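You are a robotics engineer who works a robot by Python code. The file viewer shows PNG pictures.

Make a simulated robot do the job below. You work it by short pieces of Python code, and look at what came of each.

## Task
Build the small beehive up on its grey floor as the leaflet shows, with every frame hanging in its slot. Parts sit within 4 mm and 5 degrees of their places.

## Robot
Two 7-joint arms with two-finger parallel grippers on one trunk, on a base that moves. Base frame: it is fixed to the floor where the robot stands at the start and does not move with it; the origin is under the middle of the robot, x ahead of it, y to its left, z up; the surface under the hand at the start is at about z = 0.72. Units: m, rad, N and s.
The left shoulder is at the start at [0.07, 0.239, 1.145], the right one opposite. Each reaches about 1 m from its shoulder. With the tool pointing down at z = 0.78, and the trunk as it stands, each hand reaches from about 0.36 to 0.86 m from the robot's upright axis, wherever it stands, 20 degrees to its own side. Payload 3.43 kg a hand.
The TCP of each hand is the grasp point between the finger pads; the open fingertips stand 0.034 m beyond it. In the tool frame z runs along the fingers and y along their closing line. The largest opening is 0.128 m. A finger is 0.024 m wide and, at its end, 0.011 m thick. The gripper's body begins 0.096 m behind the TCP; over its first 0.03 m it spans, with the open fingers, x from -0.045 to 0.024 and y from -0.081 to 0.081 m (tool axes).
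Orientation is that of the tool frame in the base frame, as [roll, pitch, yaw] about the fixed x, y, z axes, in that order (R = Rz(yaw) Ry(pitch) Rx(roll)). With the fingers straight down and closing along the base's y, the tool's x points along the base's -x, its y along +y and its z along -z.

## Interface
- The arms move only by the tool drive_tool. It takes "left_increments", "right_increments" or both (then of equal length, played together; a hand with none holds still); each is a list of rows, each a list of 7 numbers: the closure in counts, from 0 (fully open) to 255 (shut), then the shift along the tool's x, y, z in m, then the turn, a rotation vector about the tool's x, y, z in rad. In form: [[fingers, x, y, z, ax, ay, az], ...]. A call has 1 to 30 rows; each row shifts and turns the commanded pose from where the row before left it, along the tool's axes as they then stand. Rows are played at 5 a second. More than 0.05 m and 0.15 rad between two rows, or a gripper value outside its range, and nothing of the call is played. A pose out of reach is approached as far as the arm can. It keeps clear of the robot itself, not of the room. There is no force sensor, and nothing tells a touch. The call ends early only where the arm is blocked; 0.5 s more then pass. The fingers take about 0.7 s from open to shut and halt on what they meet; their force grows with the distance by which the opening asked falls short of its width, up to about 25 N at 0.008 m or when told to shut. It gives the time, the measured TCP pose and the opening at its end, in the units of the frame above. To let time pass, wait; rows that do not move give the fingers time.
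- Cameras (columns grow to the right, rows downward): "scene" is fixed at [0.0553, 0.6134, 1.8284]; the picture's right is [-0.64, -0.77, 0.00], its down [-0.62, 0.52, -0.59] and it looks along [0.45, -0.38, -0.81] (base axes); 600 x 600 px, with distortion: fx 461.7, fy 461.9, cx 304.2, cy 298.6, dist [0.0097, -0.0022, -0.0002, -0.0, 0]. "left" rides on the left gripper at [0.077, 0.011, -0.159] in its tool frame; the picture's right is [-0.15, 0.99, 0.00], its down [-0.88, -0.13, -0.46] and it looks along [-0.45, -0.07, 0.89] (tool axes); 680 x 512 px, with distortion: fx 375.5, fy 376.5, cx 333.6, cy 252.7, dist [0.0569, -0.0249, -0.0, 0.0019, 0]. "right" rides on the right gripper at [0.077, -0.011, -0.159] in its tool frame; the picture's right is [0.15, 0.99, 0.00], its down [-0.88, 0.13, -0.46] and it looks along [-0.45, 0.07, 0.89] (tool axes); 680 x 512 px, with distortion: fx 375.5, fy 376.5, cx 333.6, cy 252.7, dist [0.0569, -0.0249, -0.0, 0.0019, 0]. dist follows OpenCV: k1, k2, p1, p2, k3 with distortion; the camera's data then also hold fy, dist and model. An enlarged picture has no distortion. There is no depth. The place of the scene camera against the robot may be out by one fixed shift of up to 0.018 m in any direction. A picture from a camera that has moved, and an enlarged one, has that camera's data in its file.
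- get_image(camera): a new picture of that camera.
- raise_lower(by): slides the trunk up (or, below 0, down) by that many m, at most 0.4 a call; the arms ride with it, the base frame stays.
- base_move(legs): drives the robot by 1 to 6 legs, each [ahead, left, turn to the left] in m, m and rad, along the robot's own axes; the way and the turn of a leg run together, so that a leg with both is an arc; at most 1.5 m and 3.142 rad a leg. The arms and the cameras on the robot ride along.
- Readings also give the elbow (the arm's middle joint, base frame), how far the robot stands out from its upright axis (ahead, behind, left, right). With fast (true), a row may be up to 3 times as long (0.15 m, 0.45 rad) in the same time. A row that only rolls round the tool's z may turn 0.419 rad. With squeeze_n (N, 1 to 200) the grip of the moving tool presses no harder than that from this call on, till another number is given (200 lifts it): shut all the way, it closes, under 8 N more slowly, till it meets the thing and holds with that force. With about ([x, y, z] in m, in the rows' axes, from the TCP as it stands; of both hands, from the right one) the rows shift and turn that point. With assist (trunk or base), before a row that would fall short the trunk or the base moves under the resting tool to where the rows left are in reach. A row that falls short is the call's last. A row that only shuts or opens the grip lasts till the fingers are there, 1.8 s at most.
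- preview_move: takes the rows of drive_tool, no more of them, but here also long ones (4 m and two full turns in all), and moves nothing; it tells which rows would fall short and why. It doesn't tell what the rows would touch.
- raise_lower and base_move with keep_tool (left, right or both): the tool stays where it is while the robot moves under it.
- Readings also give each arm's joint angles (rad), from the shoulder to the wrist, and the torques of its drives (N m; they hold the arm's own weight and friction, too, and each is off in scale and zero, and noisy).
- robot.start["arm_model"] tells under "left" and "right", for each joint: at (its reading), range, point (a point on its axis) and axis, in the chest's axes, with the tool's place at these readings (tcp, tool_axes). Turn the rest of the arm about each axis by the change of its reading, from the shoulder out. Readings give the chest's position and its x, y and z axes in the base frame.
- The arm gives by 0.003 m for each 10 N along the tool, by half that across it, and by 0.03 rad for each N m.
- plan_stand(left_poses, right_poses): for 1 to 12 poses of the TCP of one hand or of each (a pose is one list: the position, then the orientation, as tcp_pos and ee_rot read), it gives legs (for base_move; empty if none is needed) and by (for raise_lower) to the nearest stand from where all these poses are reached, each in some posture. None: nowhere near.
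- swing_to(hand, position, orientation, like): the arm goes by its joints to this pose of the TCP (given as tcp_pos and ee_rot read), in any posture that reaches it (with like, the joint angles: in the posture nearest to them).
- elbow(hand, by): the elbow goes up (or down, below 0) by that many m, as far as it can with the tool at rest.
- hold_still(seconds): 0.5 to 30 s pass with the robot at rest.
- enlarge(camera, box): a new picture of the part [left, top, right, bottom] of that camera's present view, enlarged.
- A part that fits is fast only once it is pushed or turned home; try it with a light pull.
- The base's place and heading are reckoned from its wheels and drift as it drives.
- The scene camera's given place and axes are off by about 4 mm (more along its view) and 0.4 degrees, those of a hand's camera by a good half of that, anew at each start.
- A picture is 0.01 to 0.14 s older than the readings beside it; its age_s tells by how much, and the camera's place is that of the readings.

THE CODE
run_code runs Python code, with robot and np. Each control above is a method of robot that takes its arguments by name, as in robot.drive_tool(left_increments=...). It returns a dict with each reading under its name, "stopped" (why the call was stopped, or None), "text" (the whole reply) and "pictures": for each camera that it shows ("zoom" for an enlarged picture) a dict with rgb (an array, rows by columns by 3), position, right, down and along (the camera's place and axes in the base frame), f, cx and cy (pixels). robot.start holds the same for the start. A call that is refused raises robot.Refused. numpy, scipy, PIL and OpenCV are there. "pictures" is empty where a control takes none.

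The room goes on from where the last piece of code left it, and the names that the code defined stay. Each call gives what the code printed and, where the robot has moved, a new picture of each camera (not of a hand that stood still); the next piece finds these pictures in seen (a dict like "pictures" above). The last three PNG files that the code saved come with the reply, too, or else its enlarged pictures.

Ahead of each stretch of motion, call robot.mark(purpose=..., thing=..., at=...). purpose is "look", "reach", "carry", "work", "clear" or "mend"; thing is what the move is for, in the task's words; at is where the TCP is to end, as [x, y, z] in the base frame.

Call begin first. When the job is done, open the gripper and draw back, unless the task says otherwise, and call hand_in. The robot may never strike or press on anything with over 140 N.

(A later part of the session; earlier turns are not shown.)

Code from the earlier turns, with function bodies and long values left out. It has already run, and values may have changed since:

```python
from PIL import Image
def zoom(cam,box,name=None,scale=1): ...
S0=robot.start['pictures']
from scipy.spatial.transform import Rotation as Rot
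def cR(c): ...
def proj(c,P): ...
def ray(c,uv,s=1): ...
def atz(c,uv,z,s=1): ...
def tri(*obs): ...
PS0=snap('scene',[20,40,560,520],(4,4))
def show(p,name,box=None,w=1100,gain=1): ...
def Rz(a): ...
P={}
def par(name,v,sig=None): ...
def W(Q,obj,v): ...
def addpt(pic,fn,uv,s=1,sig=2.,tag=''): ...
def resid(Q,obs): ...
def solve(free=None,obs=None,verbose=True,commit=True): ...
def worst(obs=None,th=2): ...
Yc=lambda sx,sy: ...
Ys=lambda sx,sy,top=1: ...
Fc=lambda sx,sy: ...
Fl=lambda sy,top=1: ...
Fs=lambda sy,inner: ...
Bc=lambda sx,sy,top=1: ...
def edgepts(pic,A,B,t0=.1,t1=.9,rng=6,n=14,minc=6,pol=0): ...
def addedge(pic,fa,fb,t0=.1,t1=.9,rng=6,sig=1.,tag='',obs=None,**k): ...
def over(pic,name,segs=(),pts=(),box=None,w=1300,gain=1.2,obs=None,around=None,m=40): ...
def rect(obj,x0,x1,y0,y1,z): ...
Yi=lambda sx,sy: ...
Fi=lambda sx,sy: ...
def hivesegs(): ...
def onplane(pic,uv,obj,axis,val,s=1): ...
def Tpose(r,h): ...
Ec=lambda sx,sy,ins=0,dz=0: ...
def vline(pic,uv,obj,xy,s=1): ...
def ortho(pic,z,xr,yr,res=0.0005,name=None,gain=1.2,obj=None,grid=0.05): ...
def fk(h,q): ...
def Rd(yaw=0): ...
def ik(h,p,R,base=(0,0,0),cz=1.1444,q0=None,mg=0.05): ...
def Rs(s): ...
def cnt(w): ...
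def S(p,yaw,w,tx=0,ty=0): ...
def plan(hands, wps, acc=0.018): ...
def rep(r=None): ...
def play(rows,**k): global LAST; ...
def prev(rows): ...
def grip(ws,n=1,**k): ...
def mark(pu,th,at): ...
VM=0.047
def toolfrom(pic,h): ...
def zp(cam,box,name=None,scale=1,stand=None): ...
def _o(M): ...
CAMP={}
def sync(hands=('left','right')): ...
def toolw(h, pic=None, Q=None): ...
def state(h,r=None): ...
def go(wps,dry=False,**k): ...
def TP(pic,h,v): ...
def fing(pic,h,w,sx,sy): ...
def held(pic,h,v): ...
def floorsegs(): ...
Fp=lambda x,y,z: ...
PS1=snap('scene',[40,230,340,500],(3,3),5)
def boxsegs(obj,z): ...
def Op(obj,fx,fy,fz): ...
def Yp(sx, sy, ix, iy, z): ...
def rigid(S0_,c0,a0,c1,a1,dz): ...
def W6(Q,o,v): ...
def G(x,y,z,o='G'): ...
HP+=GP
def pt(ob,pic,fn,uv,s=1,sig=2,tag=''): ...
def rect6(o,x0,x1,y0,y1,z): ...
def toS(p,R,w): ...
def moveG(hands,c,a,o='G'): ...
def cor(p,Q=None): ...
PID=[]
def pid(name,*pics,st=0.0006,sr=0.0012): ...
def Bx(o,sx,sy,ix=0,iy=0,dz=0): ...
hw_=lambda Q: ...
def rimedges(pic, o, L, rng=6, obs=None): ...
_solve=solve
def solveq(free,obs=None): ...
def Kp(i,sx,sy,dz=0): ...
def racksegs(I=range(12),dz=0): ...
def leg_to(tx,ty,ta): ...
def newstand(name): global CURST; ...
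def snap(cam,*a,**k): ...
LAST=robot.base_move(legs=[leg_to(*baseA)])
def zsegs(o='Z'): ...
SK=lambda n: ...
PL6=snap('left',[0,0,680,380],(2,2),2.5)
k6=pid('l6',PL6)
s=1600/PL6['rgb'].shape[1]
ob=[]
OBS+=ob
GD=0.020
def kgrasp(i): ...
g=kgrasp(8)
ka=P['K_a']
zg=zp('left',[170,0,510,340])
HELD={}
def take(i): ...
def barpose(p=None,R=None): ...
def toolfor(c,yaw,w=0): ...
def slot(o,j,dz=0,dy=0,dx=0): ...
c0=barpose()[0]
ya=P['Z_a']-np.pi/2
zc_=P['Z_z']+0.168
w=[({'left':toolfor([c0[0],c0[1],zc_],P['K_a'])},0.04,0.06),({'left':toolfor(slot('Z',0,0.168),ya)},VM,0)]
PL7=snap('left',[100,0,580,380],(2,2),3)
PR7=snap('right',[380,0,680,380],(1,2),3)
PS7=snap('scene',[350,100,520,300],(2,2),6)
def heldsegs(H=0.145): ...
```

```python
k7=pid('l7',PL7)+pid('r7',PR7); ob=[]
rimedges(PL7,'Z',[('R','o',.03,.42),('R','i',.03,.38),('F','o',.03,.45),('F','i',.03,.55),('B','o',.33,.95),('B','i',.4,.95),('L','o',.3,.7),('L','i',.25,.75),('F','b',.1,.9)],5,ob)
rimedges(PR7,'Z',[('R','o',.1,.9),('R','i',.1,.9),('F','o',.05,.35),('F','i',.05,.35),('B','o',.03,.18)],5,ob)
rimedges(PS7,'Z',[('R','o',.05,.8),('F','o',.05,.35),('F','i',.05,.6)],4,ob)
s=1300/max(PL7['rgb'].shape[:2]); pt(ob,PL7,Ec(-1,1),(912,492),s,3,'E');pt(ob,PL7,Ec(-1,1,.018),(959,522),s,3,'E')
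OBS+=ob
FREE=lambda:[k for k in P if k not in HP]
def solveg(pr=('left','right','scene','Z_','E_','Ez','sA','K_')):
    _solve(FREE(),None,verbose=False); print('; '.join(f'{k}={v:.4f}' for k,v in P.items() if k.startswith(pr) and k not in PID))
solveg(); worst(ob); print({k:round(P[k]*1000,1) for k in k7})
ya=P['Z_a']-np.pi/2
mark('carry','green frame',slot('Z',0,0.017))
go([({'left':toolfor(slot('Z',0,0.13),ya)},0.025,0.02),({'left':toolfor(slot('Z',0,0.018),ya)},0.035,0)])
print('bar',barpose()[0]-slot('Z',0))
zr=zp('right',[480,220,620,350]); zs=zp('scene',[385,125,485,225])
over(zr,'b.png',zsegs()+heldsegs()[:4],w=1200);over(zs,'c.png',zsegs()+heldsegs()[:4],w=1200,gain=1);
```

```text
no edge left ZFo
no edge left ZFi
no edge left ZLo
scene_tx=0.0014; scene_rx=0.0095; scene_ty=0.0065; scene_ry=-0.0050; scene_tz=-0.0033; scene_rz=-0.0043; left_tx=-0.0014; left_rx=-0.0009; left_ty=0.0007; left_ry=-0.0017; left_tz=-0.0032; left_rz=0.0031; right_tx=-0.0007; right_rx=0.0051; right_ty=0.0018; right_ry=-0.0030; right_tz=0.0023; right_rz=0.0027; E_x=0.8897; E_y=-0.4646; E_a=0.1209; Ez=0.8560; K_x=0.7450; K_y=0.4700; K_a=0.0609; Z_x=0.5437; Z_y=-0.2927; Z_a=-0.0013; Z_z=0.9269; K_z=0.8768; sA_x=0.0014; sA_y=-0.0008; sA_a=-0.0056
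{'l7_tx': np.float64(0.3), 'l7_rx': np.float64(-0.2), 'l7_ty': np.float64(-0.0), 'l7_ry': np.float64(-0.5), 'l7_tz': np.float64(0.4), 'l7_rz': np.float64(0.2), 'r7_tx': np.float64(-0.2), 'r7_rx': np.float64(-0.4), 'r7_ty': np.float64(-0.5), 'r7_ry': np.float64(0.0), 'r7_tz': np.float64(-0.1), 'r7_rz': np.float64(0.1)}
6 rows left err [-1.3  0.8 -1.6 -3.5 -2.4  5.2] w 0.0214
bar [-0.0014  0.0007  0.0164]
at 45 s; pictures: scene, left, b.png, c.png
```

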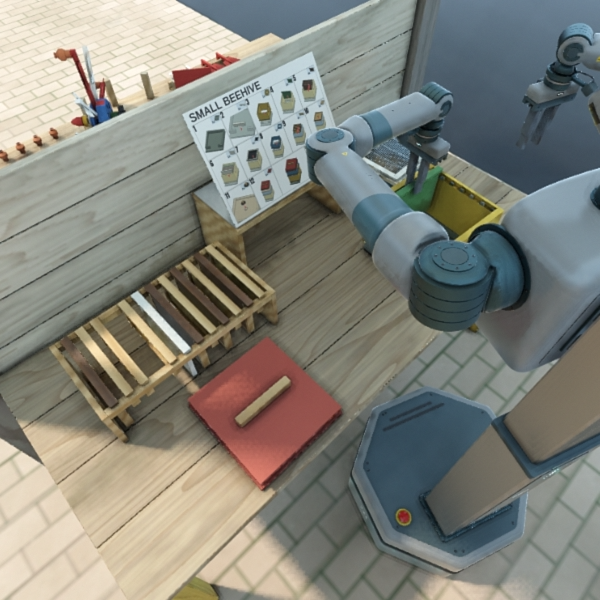

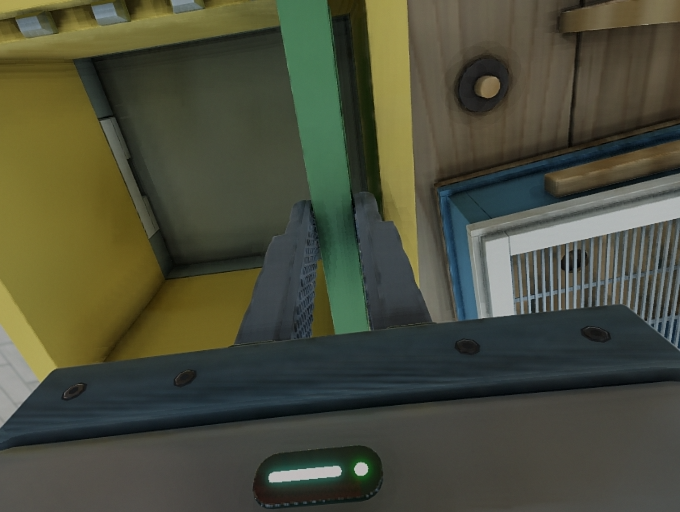

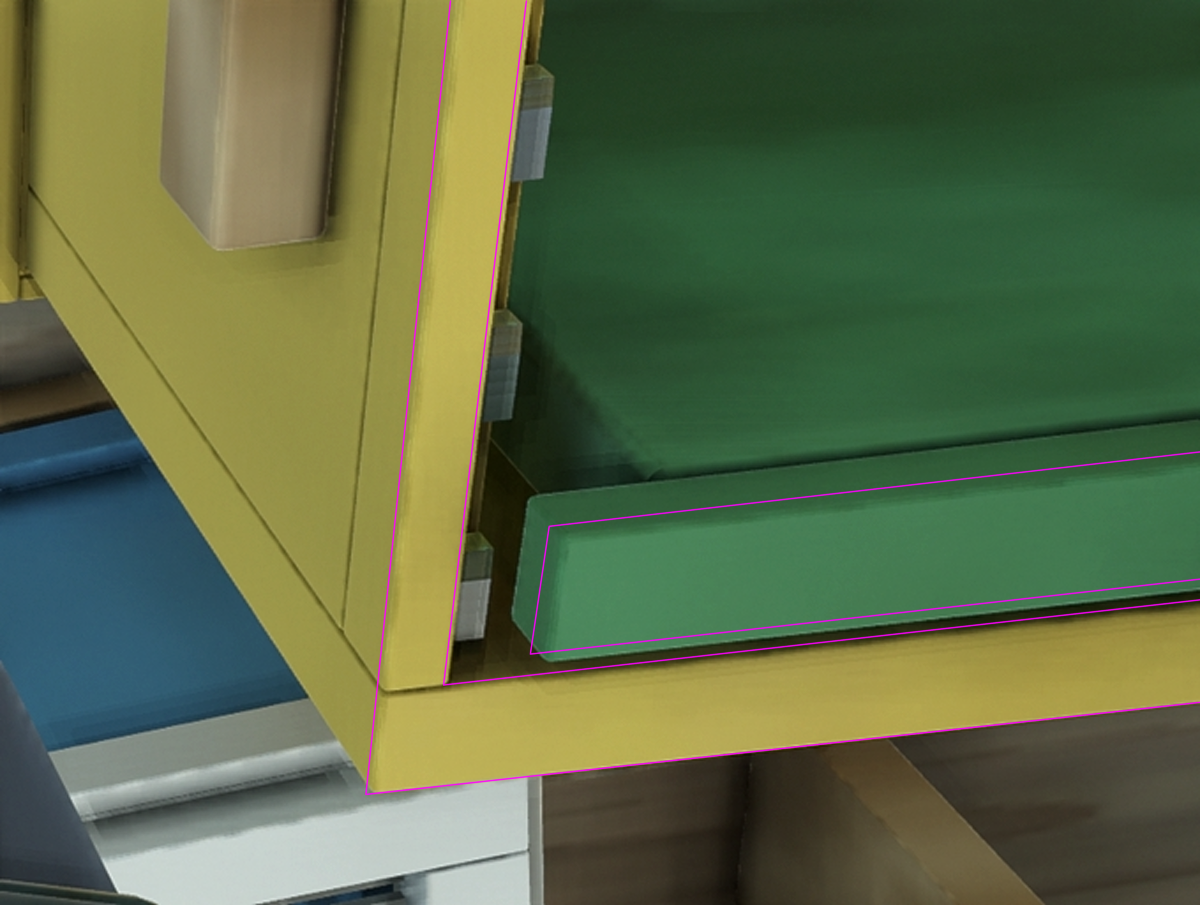

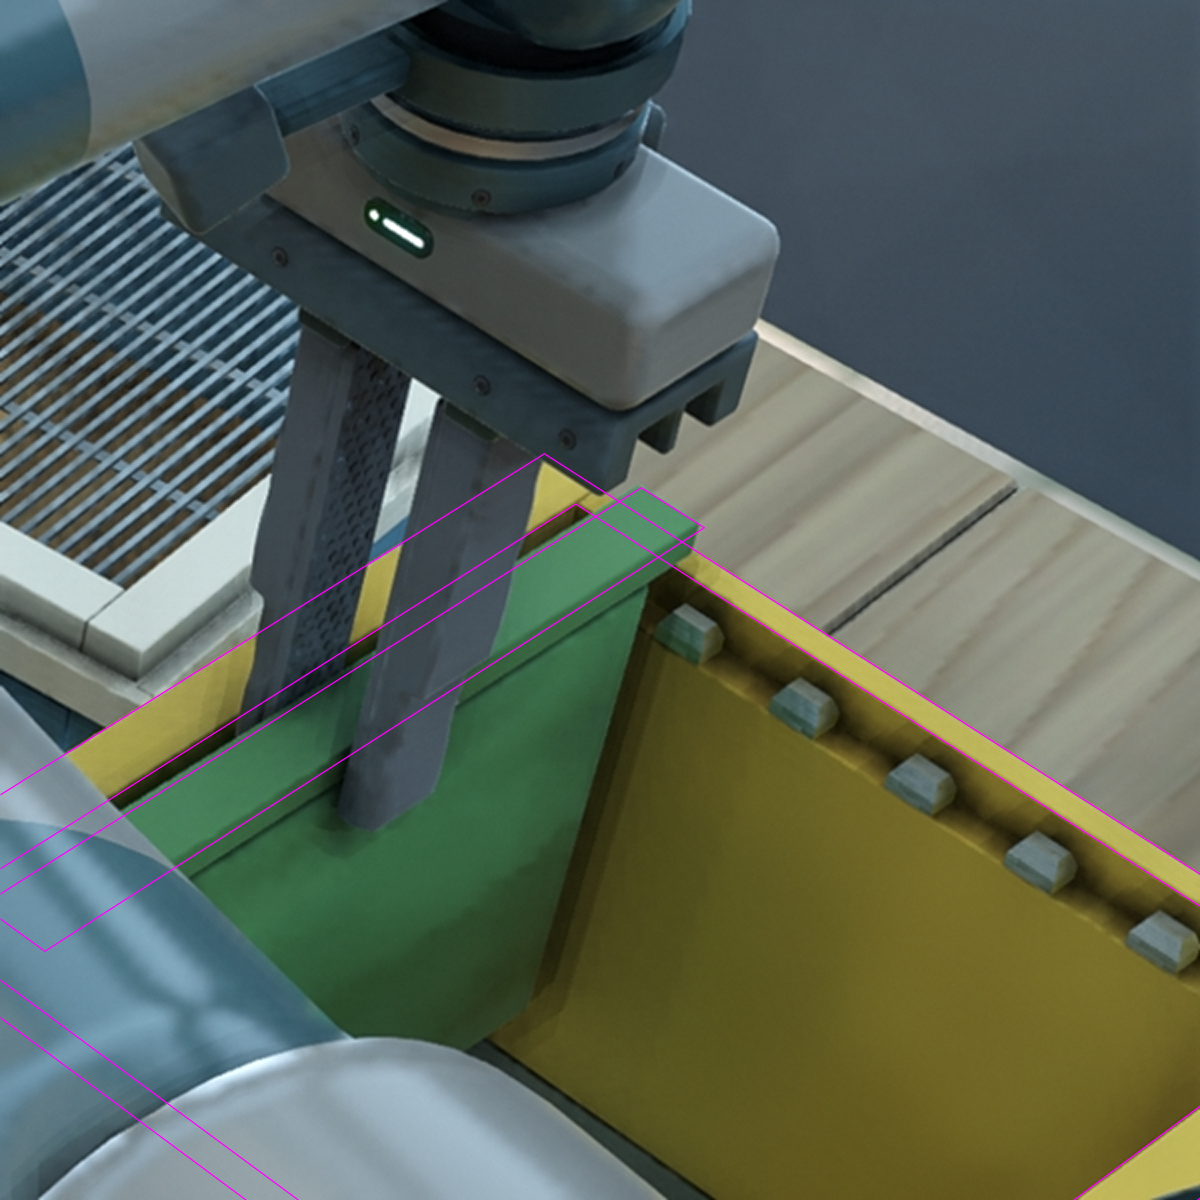

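```python
par('kt',0.010,0.002); BP=['b_x','b_y','b_z']; HP+=BP+['kt']
def barmeas(o,j,name=True,scene=True,fitkt=False):
    c,R=barpose(); kl,kw=P['kl'],P['kw']
    e=c+R@[-kl,0,0]
    def boxat(cam,pts,m):
        pic=dict(S0['scene'],cam='scene') if cam=='scene' else CAMP[cam]; uv=proj(cor(pic),np.array(pts)); W_,H_=(600,600) if cam=='scene' else (680,512)
        return [max(0,uv[0]-m),max(0,uv[1]-m),min(W_,uv[0]+m),min(H_,uv[1]+m)]
    zr=zp('right',boxat('right',e,65)); zs=zp('scene',boxat('scene',e,50))
    kk=pid('tmp',zr); ks=pid('tms',zs,st=0.0004,sr=0.0001); HP.extend(k for k in kk+ks if k not in HP)
    par('b_x',0,.002);par('b_y',0,.002);par('b_z',0,.0015)
    Bp=lambda x,y,t:(lambda Q:c+R@[x,y,t*Q['kt']]+[Q['b_x'],Q['b_y'],Q['b_z']])
    ob=[]; tc=(0.09-0.036*j+P['hx'])/(2*P['hx']); t0,t1=max(.07,tc-.25),min(.93,tc+.2)
    rimedges(zr,o,[('R','o',t0,t1),('R','i',t0,t1)],6,ob)
    if j<=1: rimedges(zr,o,[('B','o',.02,.2),('B','i',.01,.07)],6,ob)
    if j>=4: rimedges(zr,o,[('F','o',.02,.2),('F','i',.01,.07)],6,ob)
    if scene: rimedges(zs,o,[('R','o',max(.07,tc-.45),tc-.13)] if j<4 else [('F','o',.03,.3),('F','i',.03,.25)],5,ob)
    _solve(kk+ks,ob,verbose=False)
    addedge(zr,Bp(-kl,-kw,1),Bp(-kl,kw,1),.2,.8,9,1,'end bot',ob,n=8)
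    addedge(zr,Bp(-kl,kw,0),Bp(kl,kw,0),.02,.15,9,1,'far top',ob)
    if j<5: addedge(zr,Bp(-kl,-kw,1),Bp(kl,-kw,1),.01,.055,9,1,'near bot',ob,n=8)
    if scene: addedge(zs,Bp(-kl,-kw,0),Bp(-kl,kw,0),.2,.8,6,.7,'s end',ob,n=8)
    _solve(kk+ks+BP+(['kt'] if fitkt else []),ob,verbose=False); worst(ob)
    d=np.array([P[k] for k in BP]); M=Rz(P[o+'_a']).T
    print('seen-minus-model',(d*1000).round(1),'kt',round(P['kt'],4),'right end off slot',(M@(e+d-slot(o,j,0,-kl))*1000).round(1),'centre',(M@(c+d-slot(o,j))*1000).round(1))
    sg=zsegs(o)+[(Bp(*a)(P),Bp(*b)(P)) for t in(0,1) for a,b in(((-kl,-kw,t),(-kl,kw,t)),((-kl,kw,t),(0,kw,t)),((-kl,-kw,t),(0,-kw,t)))]
    a=over(zr,'b.png',sg,w=900,obs=ob);b=over(zs,'b.png',sg,w=700,gain=1,obs=ob)
    im=np.zeros((max(a['rgb'].shape[0],700),a['rgb'].shape[1]+b['rgb'].shape[1],3),np.uint8); im[:a['rgb'].shape[0],:a['rgb'].shape[1]]=a['rgb']; im[:b['rgb'].shape[0],a['rgb'].shape[1]:]=b['rgb']; Image.fromarray(im).save('b.png')
    return d
d=barmeas('Z',0,fitkt=True)
```

```text
seen-minus-model [0.6 0.7 0.9] kt 0.0088 right end off slot [-1.2  1.4 17.6] centre [-0.8  1.4 17.3]
at 45 s; pictures: b.png
```

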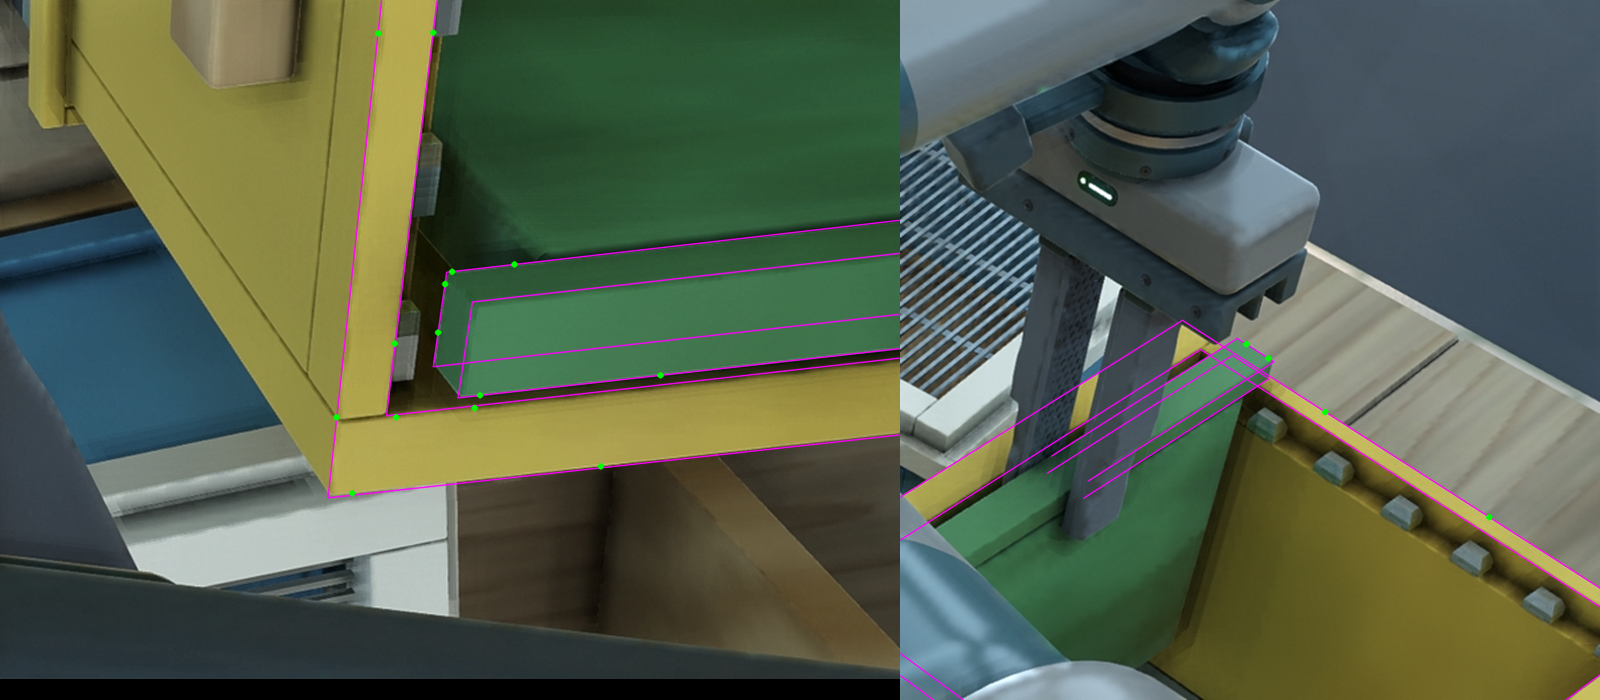

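```python
def seat(o,j,d,extra=0.0):
    ya=P[o+'_a']-np.pi/2
    go([({'left':toolfor(slot(o,j,0.0135)-d,ya)},0.004,0.002),({'left':toolfor(slot(o,j,-0.004-extra)-d,ya)},0.006,0)])
    print('bar',((barpose()[0]+d-slot(o,j))*1000).round(1))
def lookslot(o,j):
    e=slot(o,j,0,-0.09)
    uv=proj(cor(CAMP['right']),e); zr=zp('right',[max(0,uv[0]-65),max(0,uv[1]-65),min(680,uv[0]+65),uv[1]+65]); uv=proj(cor(dict(S0['scene'],cam='scene')),e); zs=zp('scene',[uv[0]-50,uv[1]-50,uv[0]+50,uv[1]+50])
    sg=rect(o,0.08-0.036*j,0.10-0.036*j,-P['kl'],P['kl'],P[o+'_z']-0.004)
    a=over(zr,'b.png',sg,w=900);b=over(zs,'b.png',sg,w=700,gain=1)
    im=np.zeros((max(a['rgb'].shape[0],700),a['rgb'].shape[1]+b['rgb'].shape[1],3),np.uint8); im[:a['rgb'].shape[0],:a['rgb'].shape[1]]=a['rgb']; im[:b['rgb'].shape[0],a['rgb'].shape[1]:]=b['rgb']; Image.fromarray(im).save('c.png')
mark('carry','green frame',slot('Z',0,0.016)); seat('Z',0,d); lookslot('Z',0); print(state('left'),LAST['left_joint torques'])
```

```text
4 rows left err [-1.1 -0.5  1.   5.8  3.4 -4.7] w 0.0214
bar [-1.  -0.4 -3. ]
[ 0.632  -0.292   0.9427 -1.5663  0.0015 -0.0047  0.    ] [28.88, -1.72, 8.92, 1.51, 0.05, 0.01, 0.18]
at 46 s; pictures: scene, left, b.png, c.png
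```

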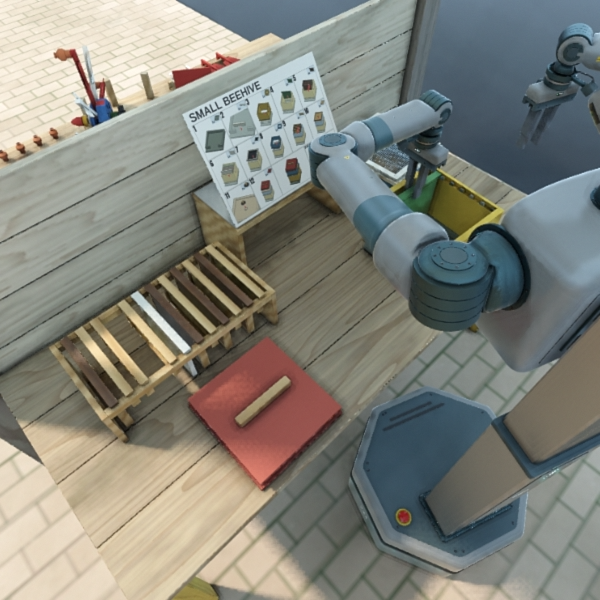

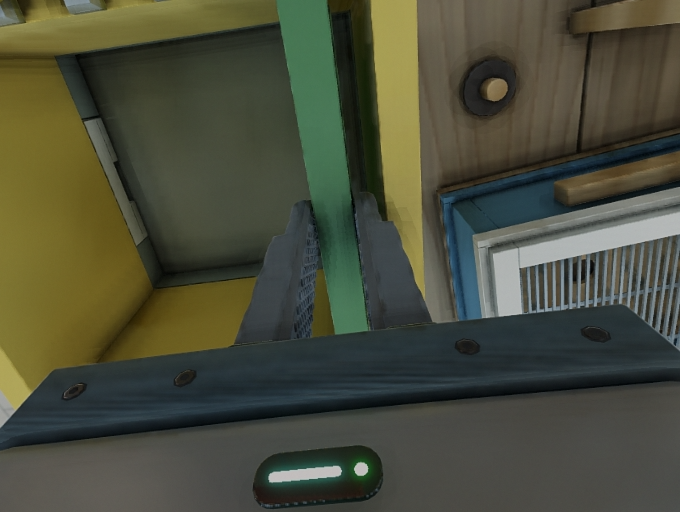

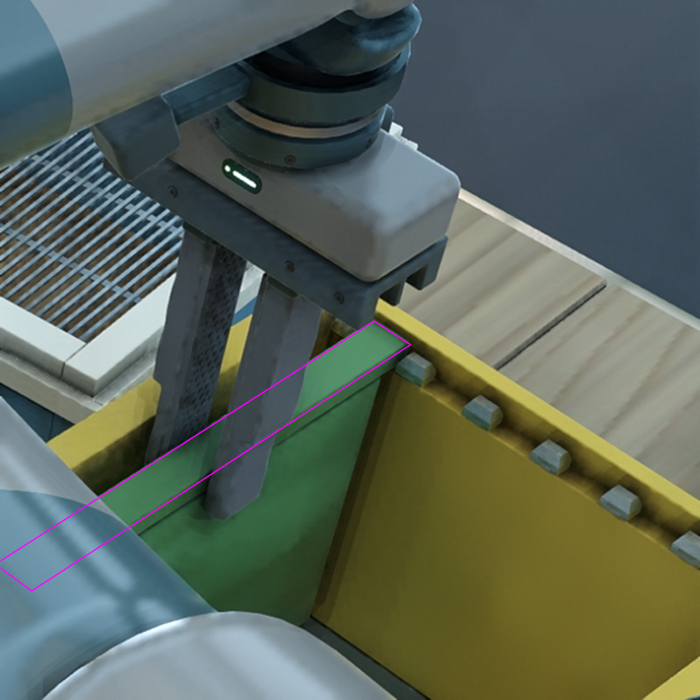

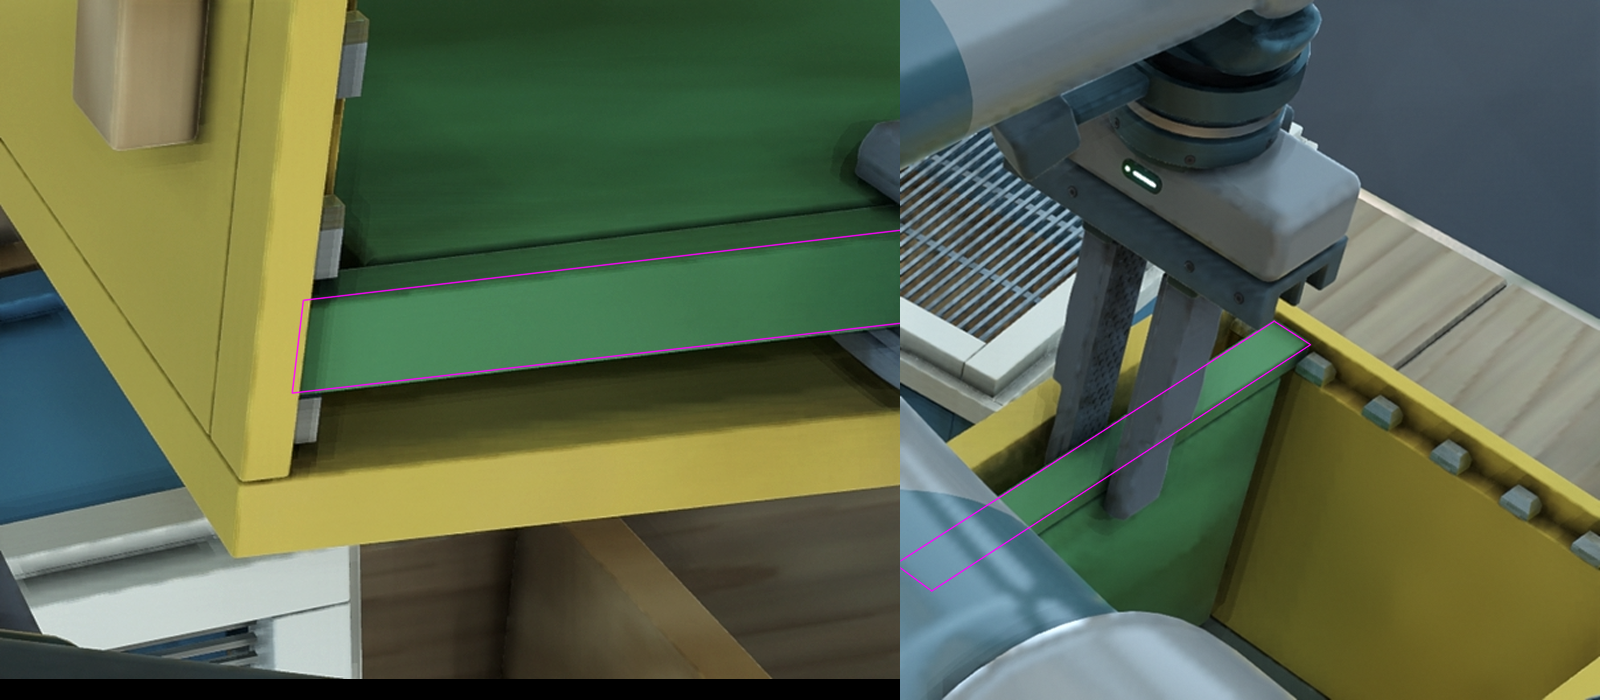

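```python
def leave_and_reach(thing_old,i,thing,o,wopen=0.027):
    s0=state('left'); mark('clear',thing_old,s0[:3]+[0,0,0.06]); grip({'left':wopen})
    g=kgrasp(i); ka=P['K_a']; zt_=P[o+'_z']+0.085
    w=[({'left':S([s0[0],s0[1],zt_],s0[3],wopen)},0.03,0.035),({'left':S([g[0]-0.02,g[1]-0.06,max(1.0,zt_-0.08)],ka-0.05,0.028)},VM,0.07),({'left':S(g+[0,0,0.035],ka,0.028)},0.04,0)]
    mark('reach',thing,g); go(w)
    zg=zp('left',[100,0,580,350]); over(zg,'a.png',racksegs(),w=1100); return zg
def lookhive(o,n):
    zs=snap('scene',[350,110,510,290],(2,2),6); sg=[]
    for j in range(n): sg+=rect(o,0.08-0.036*j,0.10-0.036*j,-P['kl'],P['kl'],P[o+'_z']-0.004)
    over(zs,'c.png',sg,around=[s[0] for s in zsegs(o)],m=30,w=1100,gain=1)
zg=leave_and_reach('green frame',1,'brown frame','Z',0.0275); lookhive('Z',1)
```

```text
{'left': 0.0272}
18 rows left err [ 2.5  1.3  2.3 -3.   3.5 -3.7] w 0.0272
at 52 s; pictures: scene, left, a.png, c.png
```

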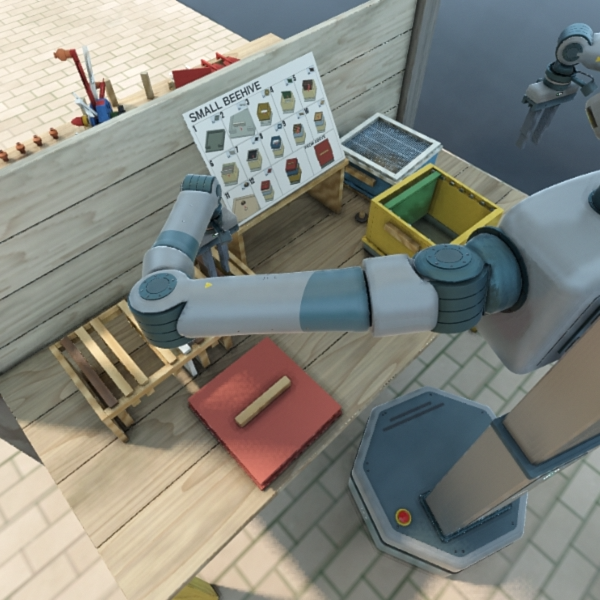

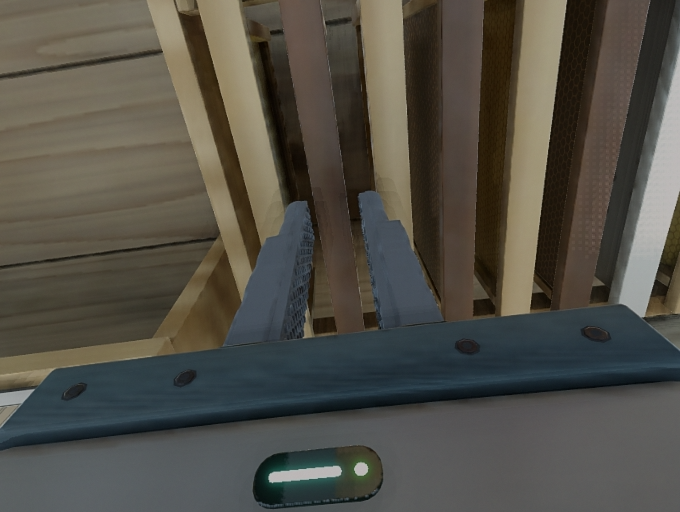

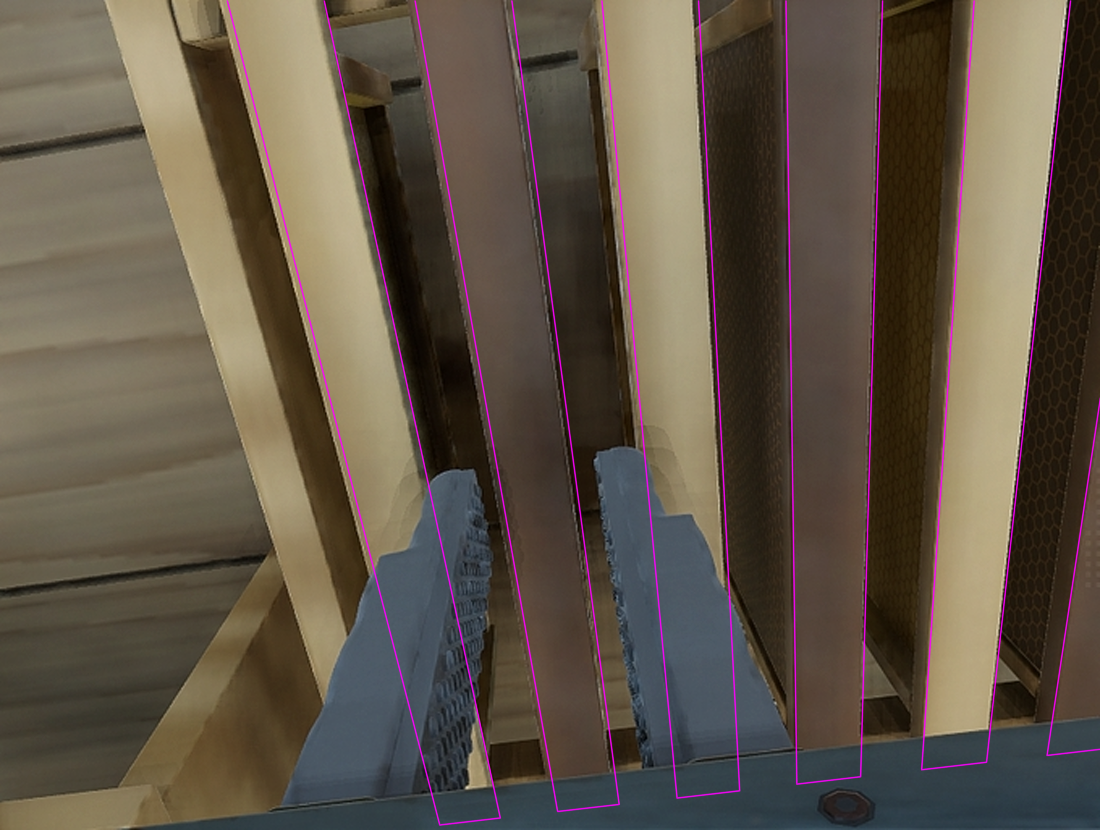

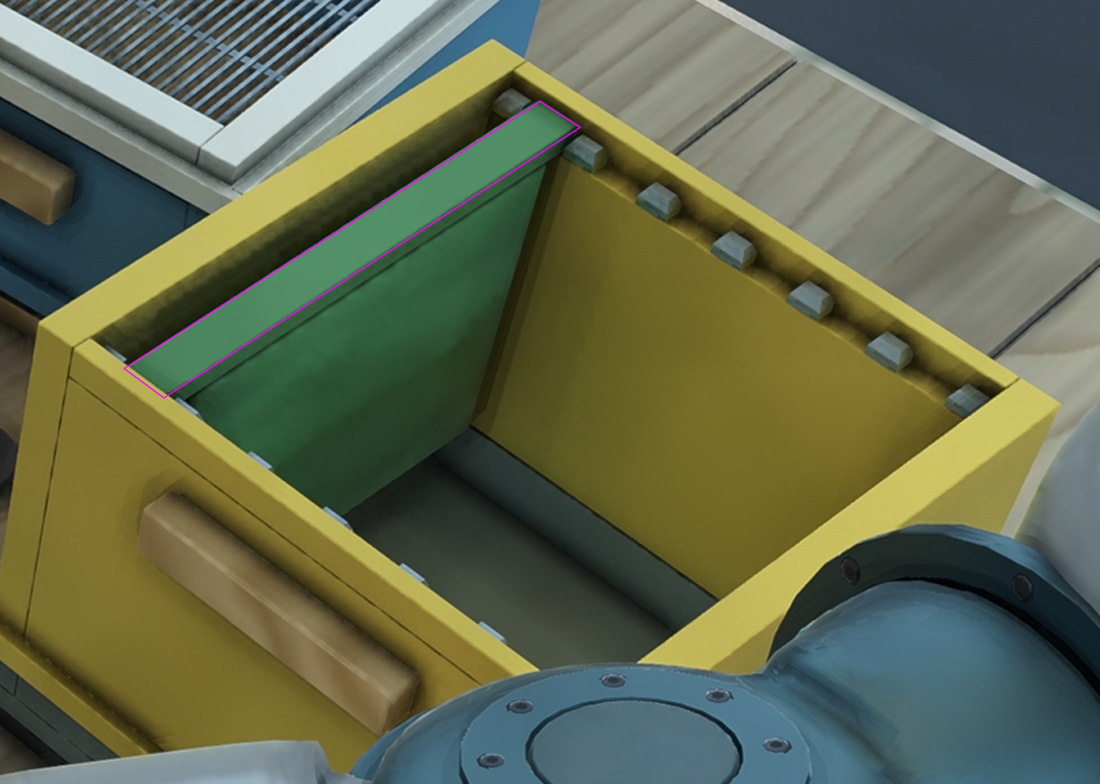

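```python
def rackfix(zg,i,I=None):
    # sideways error of the rack model as seen in the hover picture
    ob=[]; par('dK',0,0.003)
    if 'dK' not in HP: HP.append('dK')
    f=lambda sx,sy:(lambda Q:Kp(i,sx,sy)(Q)+Rz(Q['K_a'])@[0,Q['dK'],0])
    addedge(zg,f(-1,-1),f(1,-1),.15,.42,8,1,'bar',ob); addedge(zg,f(-1,-1),f(1,-1),.55,.8,8,1,'bar2',ob)
    if not ob: return 0
    _solve(['dK'],ob,verbose=False); print('bar side offset',round(P['dK']*1000,1)); return P['dK']
def pick(i,thing,dk=0):
    g=kgrasp(i)+Rz(P['K_a'])@[0,dk,0]; ka=P['K_a']; mark('reach',thing,g)
    go([({'left':S(g+[0,0,0.02],ka,0.028)},0.012,0.004),({'left':S(g,ka,0.028)},0.014,0)]); take(i)
def carry(o,j,thing,H=0.146):
    c0=barpose()[0]; ya=P[o+'_a']-np.pi/2; up=H+0.05; zc_=P[o+'_z']+up-0.005; tgt=slot(o,j,up)
    d=(c0-tgt); d[2]=0; d/=np.linalg.norm(d); z1=max(P['K_z']+H+0.075,zc_-0.06)
    w=[({'left':toolfor([c0[0],c0[1],z1],P['K_a'])},0.04,0.06),({'left':toolfor(tgt+d*0.05,ya+0.08)},VM,0.02),({'left':toolfor(tgt,ya)},0.02,0.02),({'left':toolfor(slot(o,j,H),ya)},0.014,0.005),({'left':toolfor(slot(o,j,0.019),ya)},0.03,0)]
    mark('carry',thing,slot(o,j,0.016)); go(w); sync(['right']); print('bar',((barpose()[0]-slot(o,j))*1000).round(1))
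dk=rackfix(zg,1); pick(1,'brown frame',dk); carry('Z',1,'brown frame'); d=barmeas('Z',1)
```

```text
bar side offset -1.8
4 rows left err [ 0.8 -0.1 -1.7 -0.8 -1.7  3.4] w 0.0272
{'left': 0.0197}
in hand [-0.1209  4.5628 19.0668] pitch 0.00318910986084242
29 rows left err [  3.4   4.    4.1   0.  -14.5  -5.1] w 0.0196
bar [ 3.5  3.7 23.1]
no edge right ZRi
no edge right ZBo
right ZBi [-4.   5.8]
right end bot [ 2.3 -3.1]
right far top [-2.3 -4.6]
right near bot [3.2 2.3]
scene s end [ 4.1 -2.2]
seen-minus-model [-0.1  0.1 -0.3] kt 0.0088 right end off slot [ 3.4  3.9 24.5] centre [ 3.4  3.9 22.8]
at 60 s; pictures: scene, left, b.png
```

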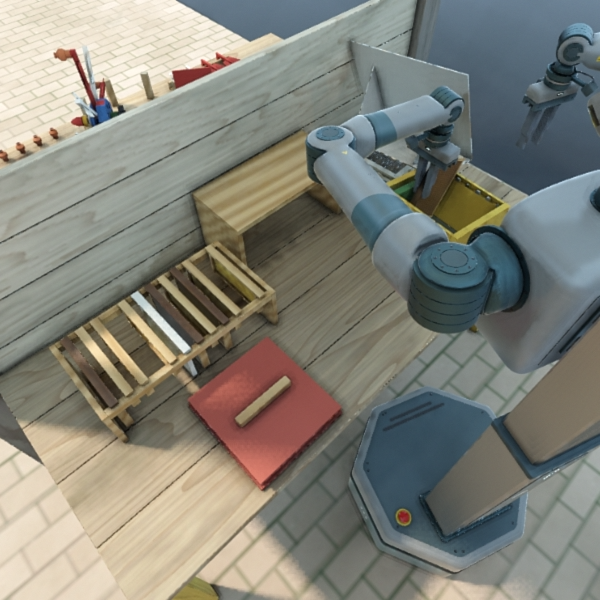

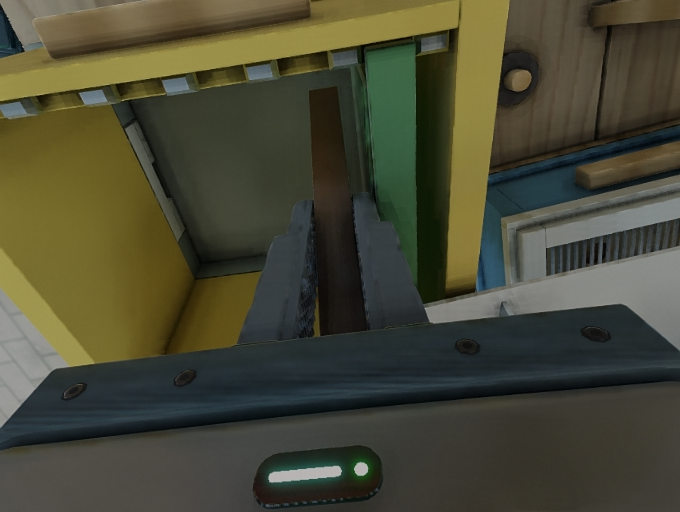

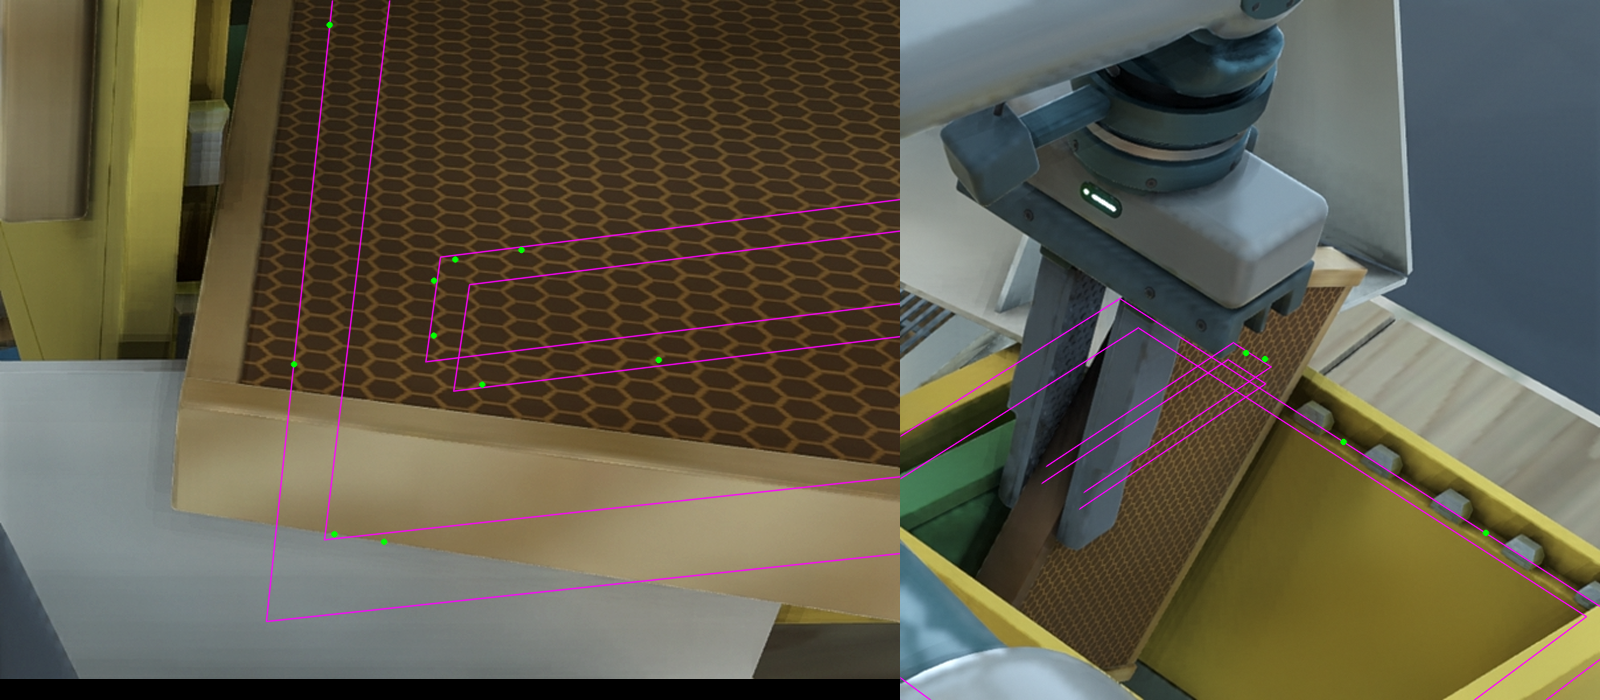

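```python
rep(); print(LAST['left_joint torques'])
PS8=snap('scene',[290,20,530,320],(3,3),6); PR8=snap('right',None,(2,2),2.5); PL8=snap('left',None,(2,2),2.5)
over(PS8,'a.png',zsegs()+floorsegs(),w=1500,gain=1);over(PR8,'b.png',zsegs()+floorsegs(),w=1500);over(PL8,'c.png',zsegs(),w=1500);
```

```text
left [ 0.6012 -0.2887  0.9691 -1.5721 -0.0114 -0.0051] w 0.0196 q [ 1.42  0.05 -1.57  1.5   1.41 -1.55  0.18] el [0.62 0.05 1.21]
right [ 0.4864 -0.5702  1.0621 -0.2867  0.0021 -0.0076] w 0.04 q [ 1.53  1.16 -1.46  1.92 -1.56  1.64 -2.39] el [ 0.17 -0.69  1.28]
t 60.0 base [0.0855, -0.0194, -0.291] chest [0.0879, -0.021, 1.278] stopped None
[27.17, -6.5, 8.52, -0.75, -0.8, 2.37, 0.35]
at 60 s; pictures: a.png, b.png, c.png
```

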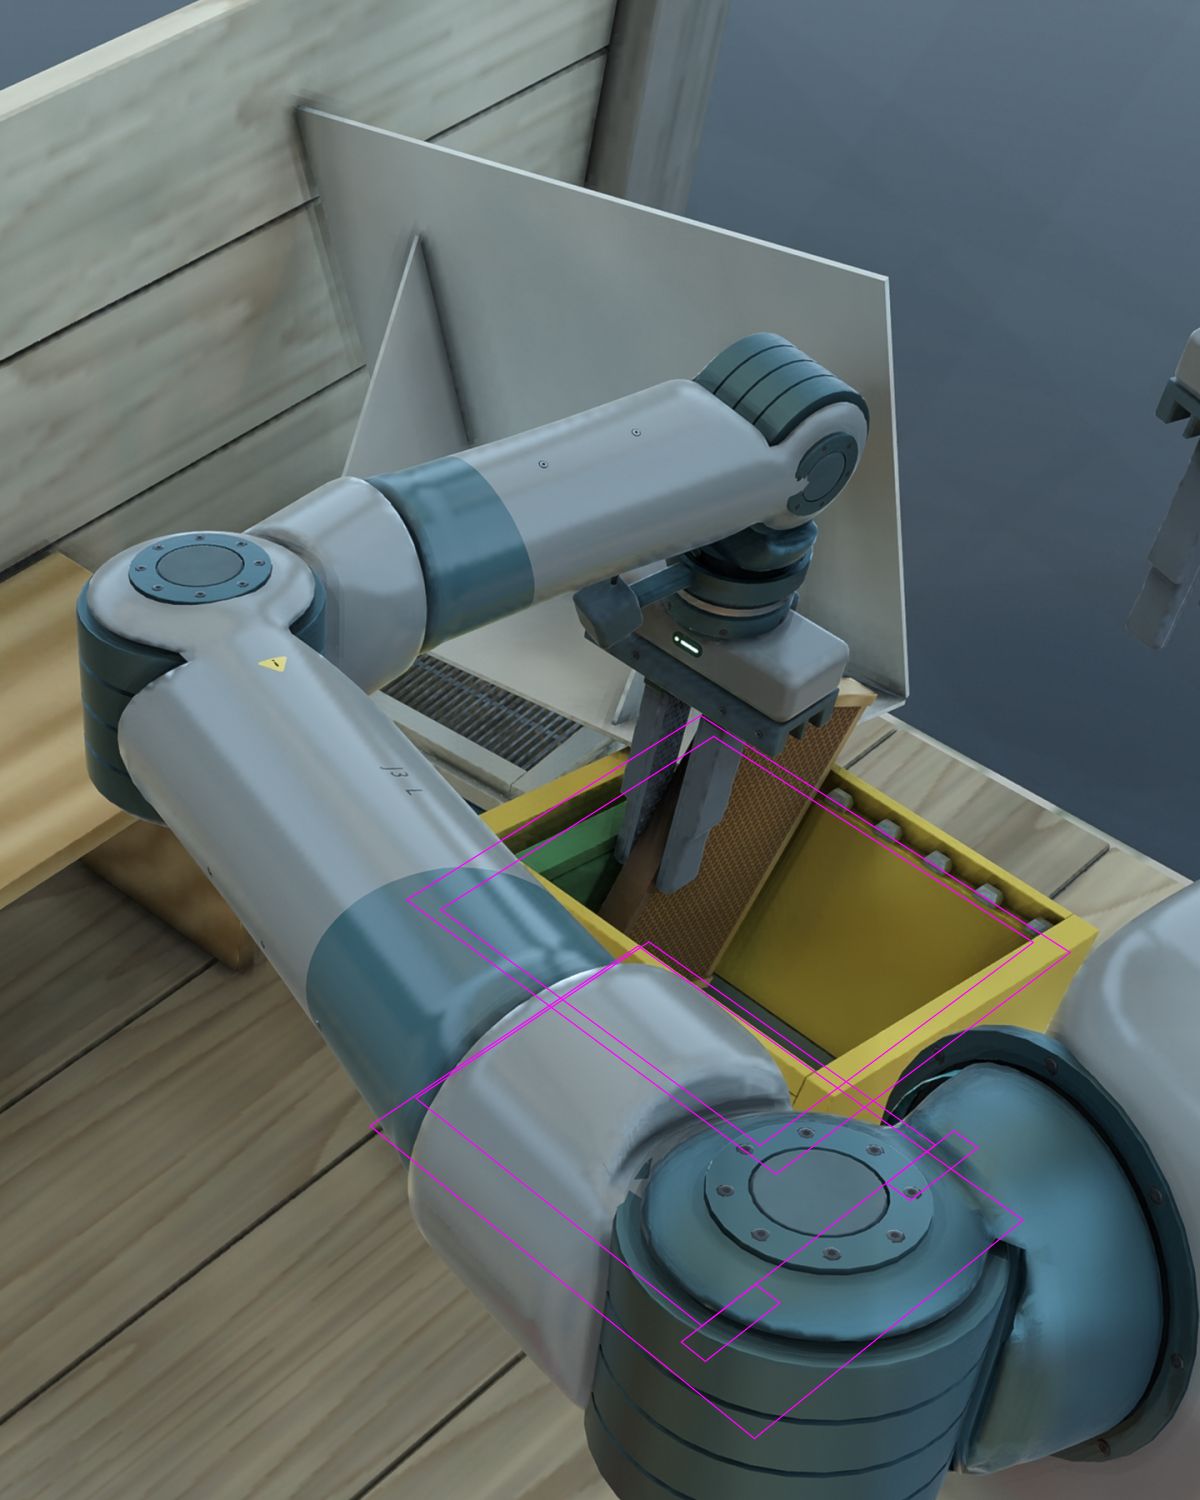

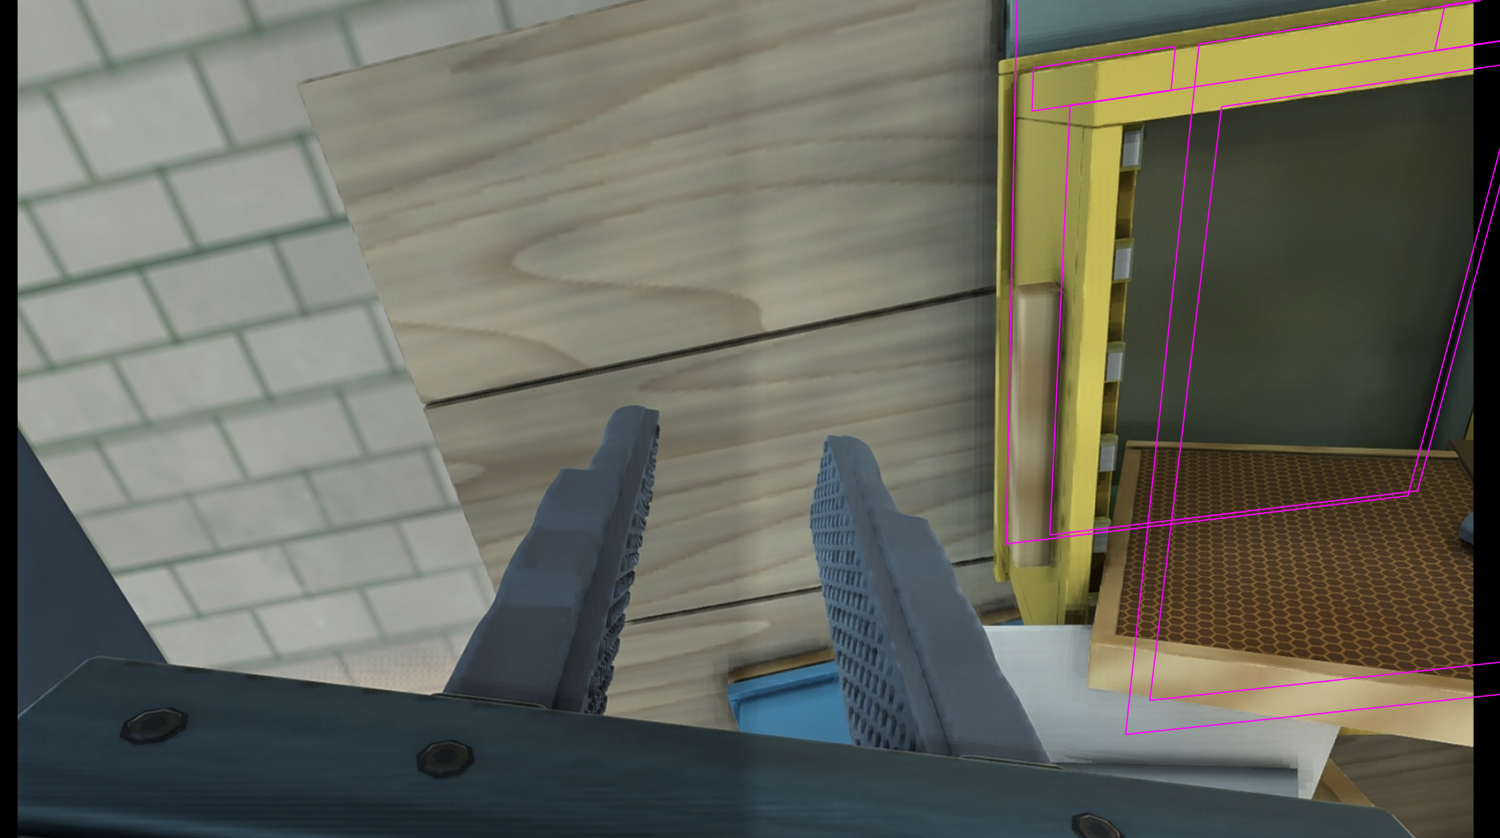

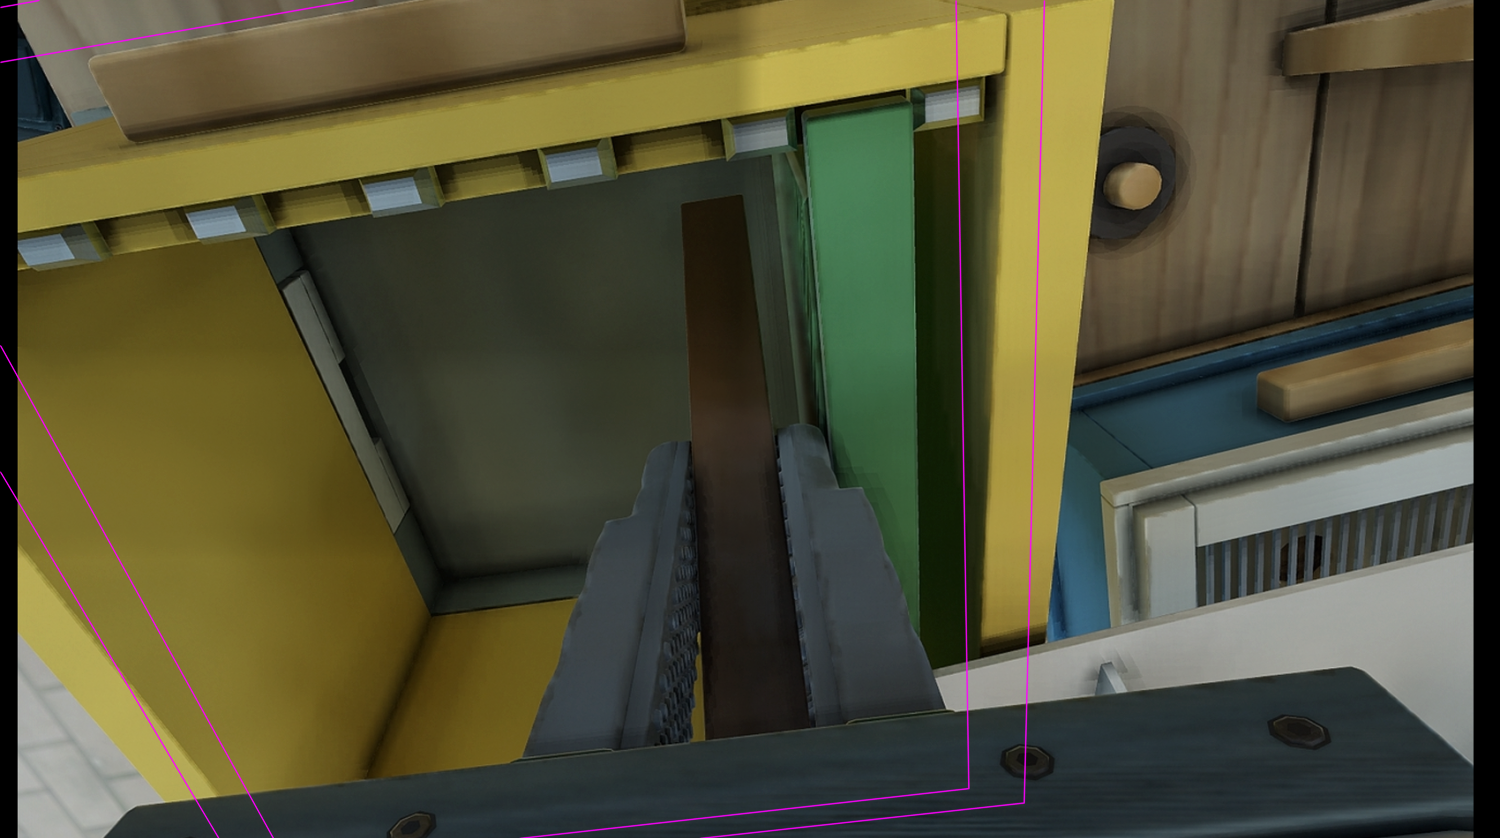

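```python
show(PS0,'a.png',box=[600,0,1400,900],w=1300)
z_l=zp('left',[400,200,680,330],'b.png',2.0); z_r=zp('right',[430,230,680,380],'c.png',2.0)
print(PS8['rgb'].shape,PS0['rgb'].shape,PS1['rgb'].shape)
```

```text
(1800, 1440, 3) (1920, 2160, 3) (1350, 1500, 3)
at 60 s; pictures: a.png, b.png, c.png
```

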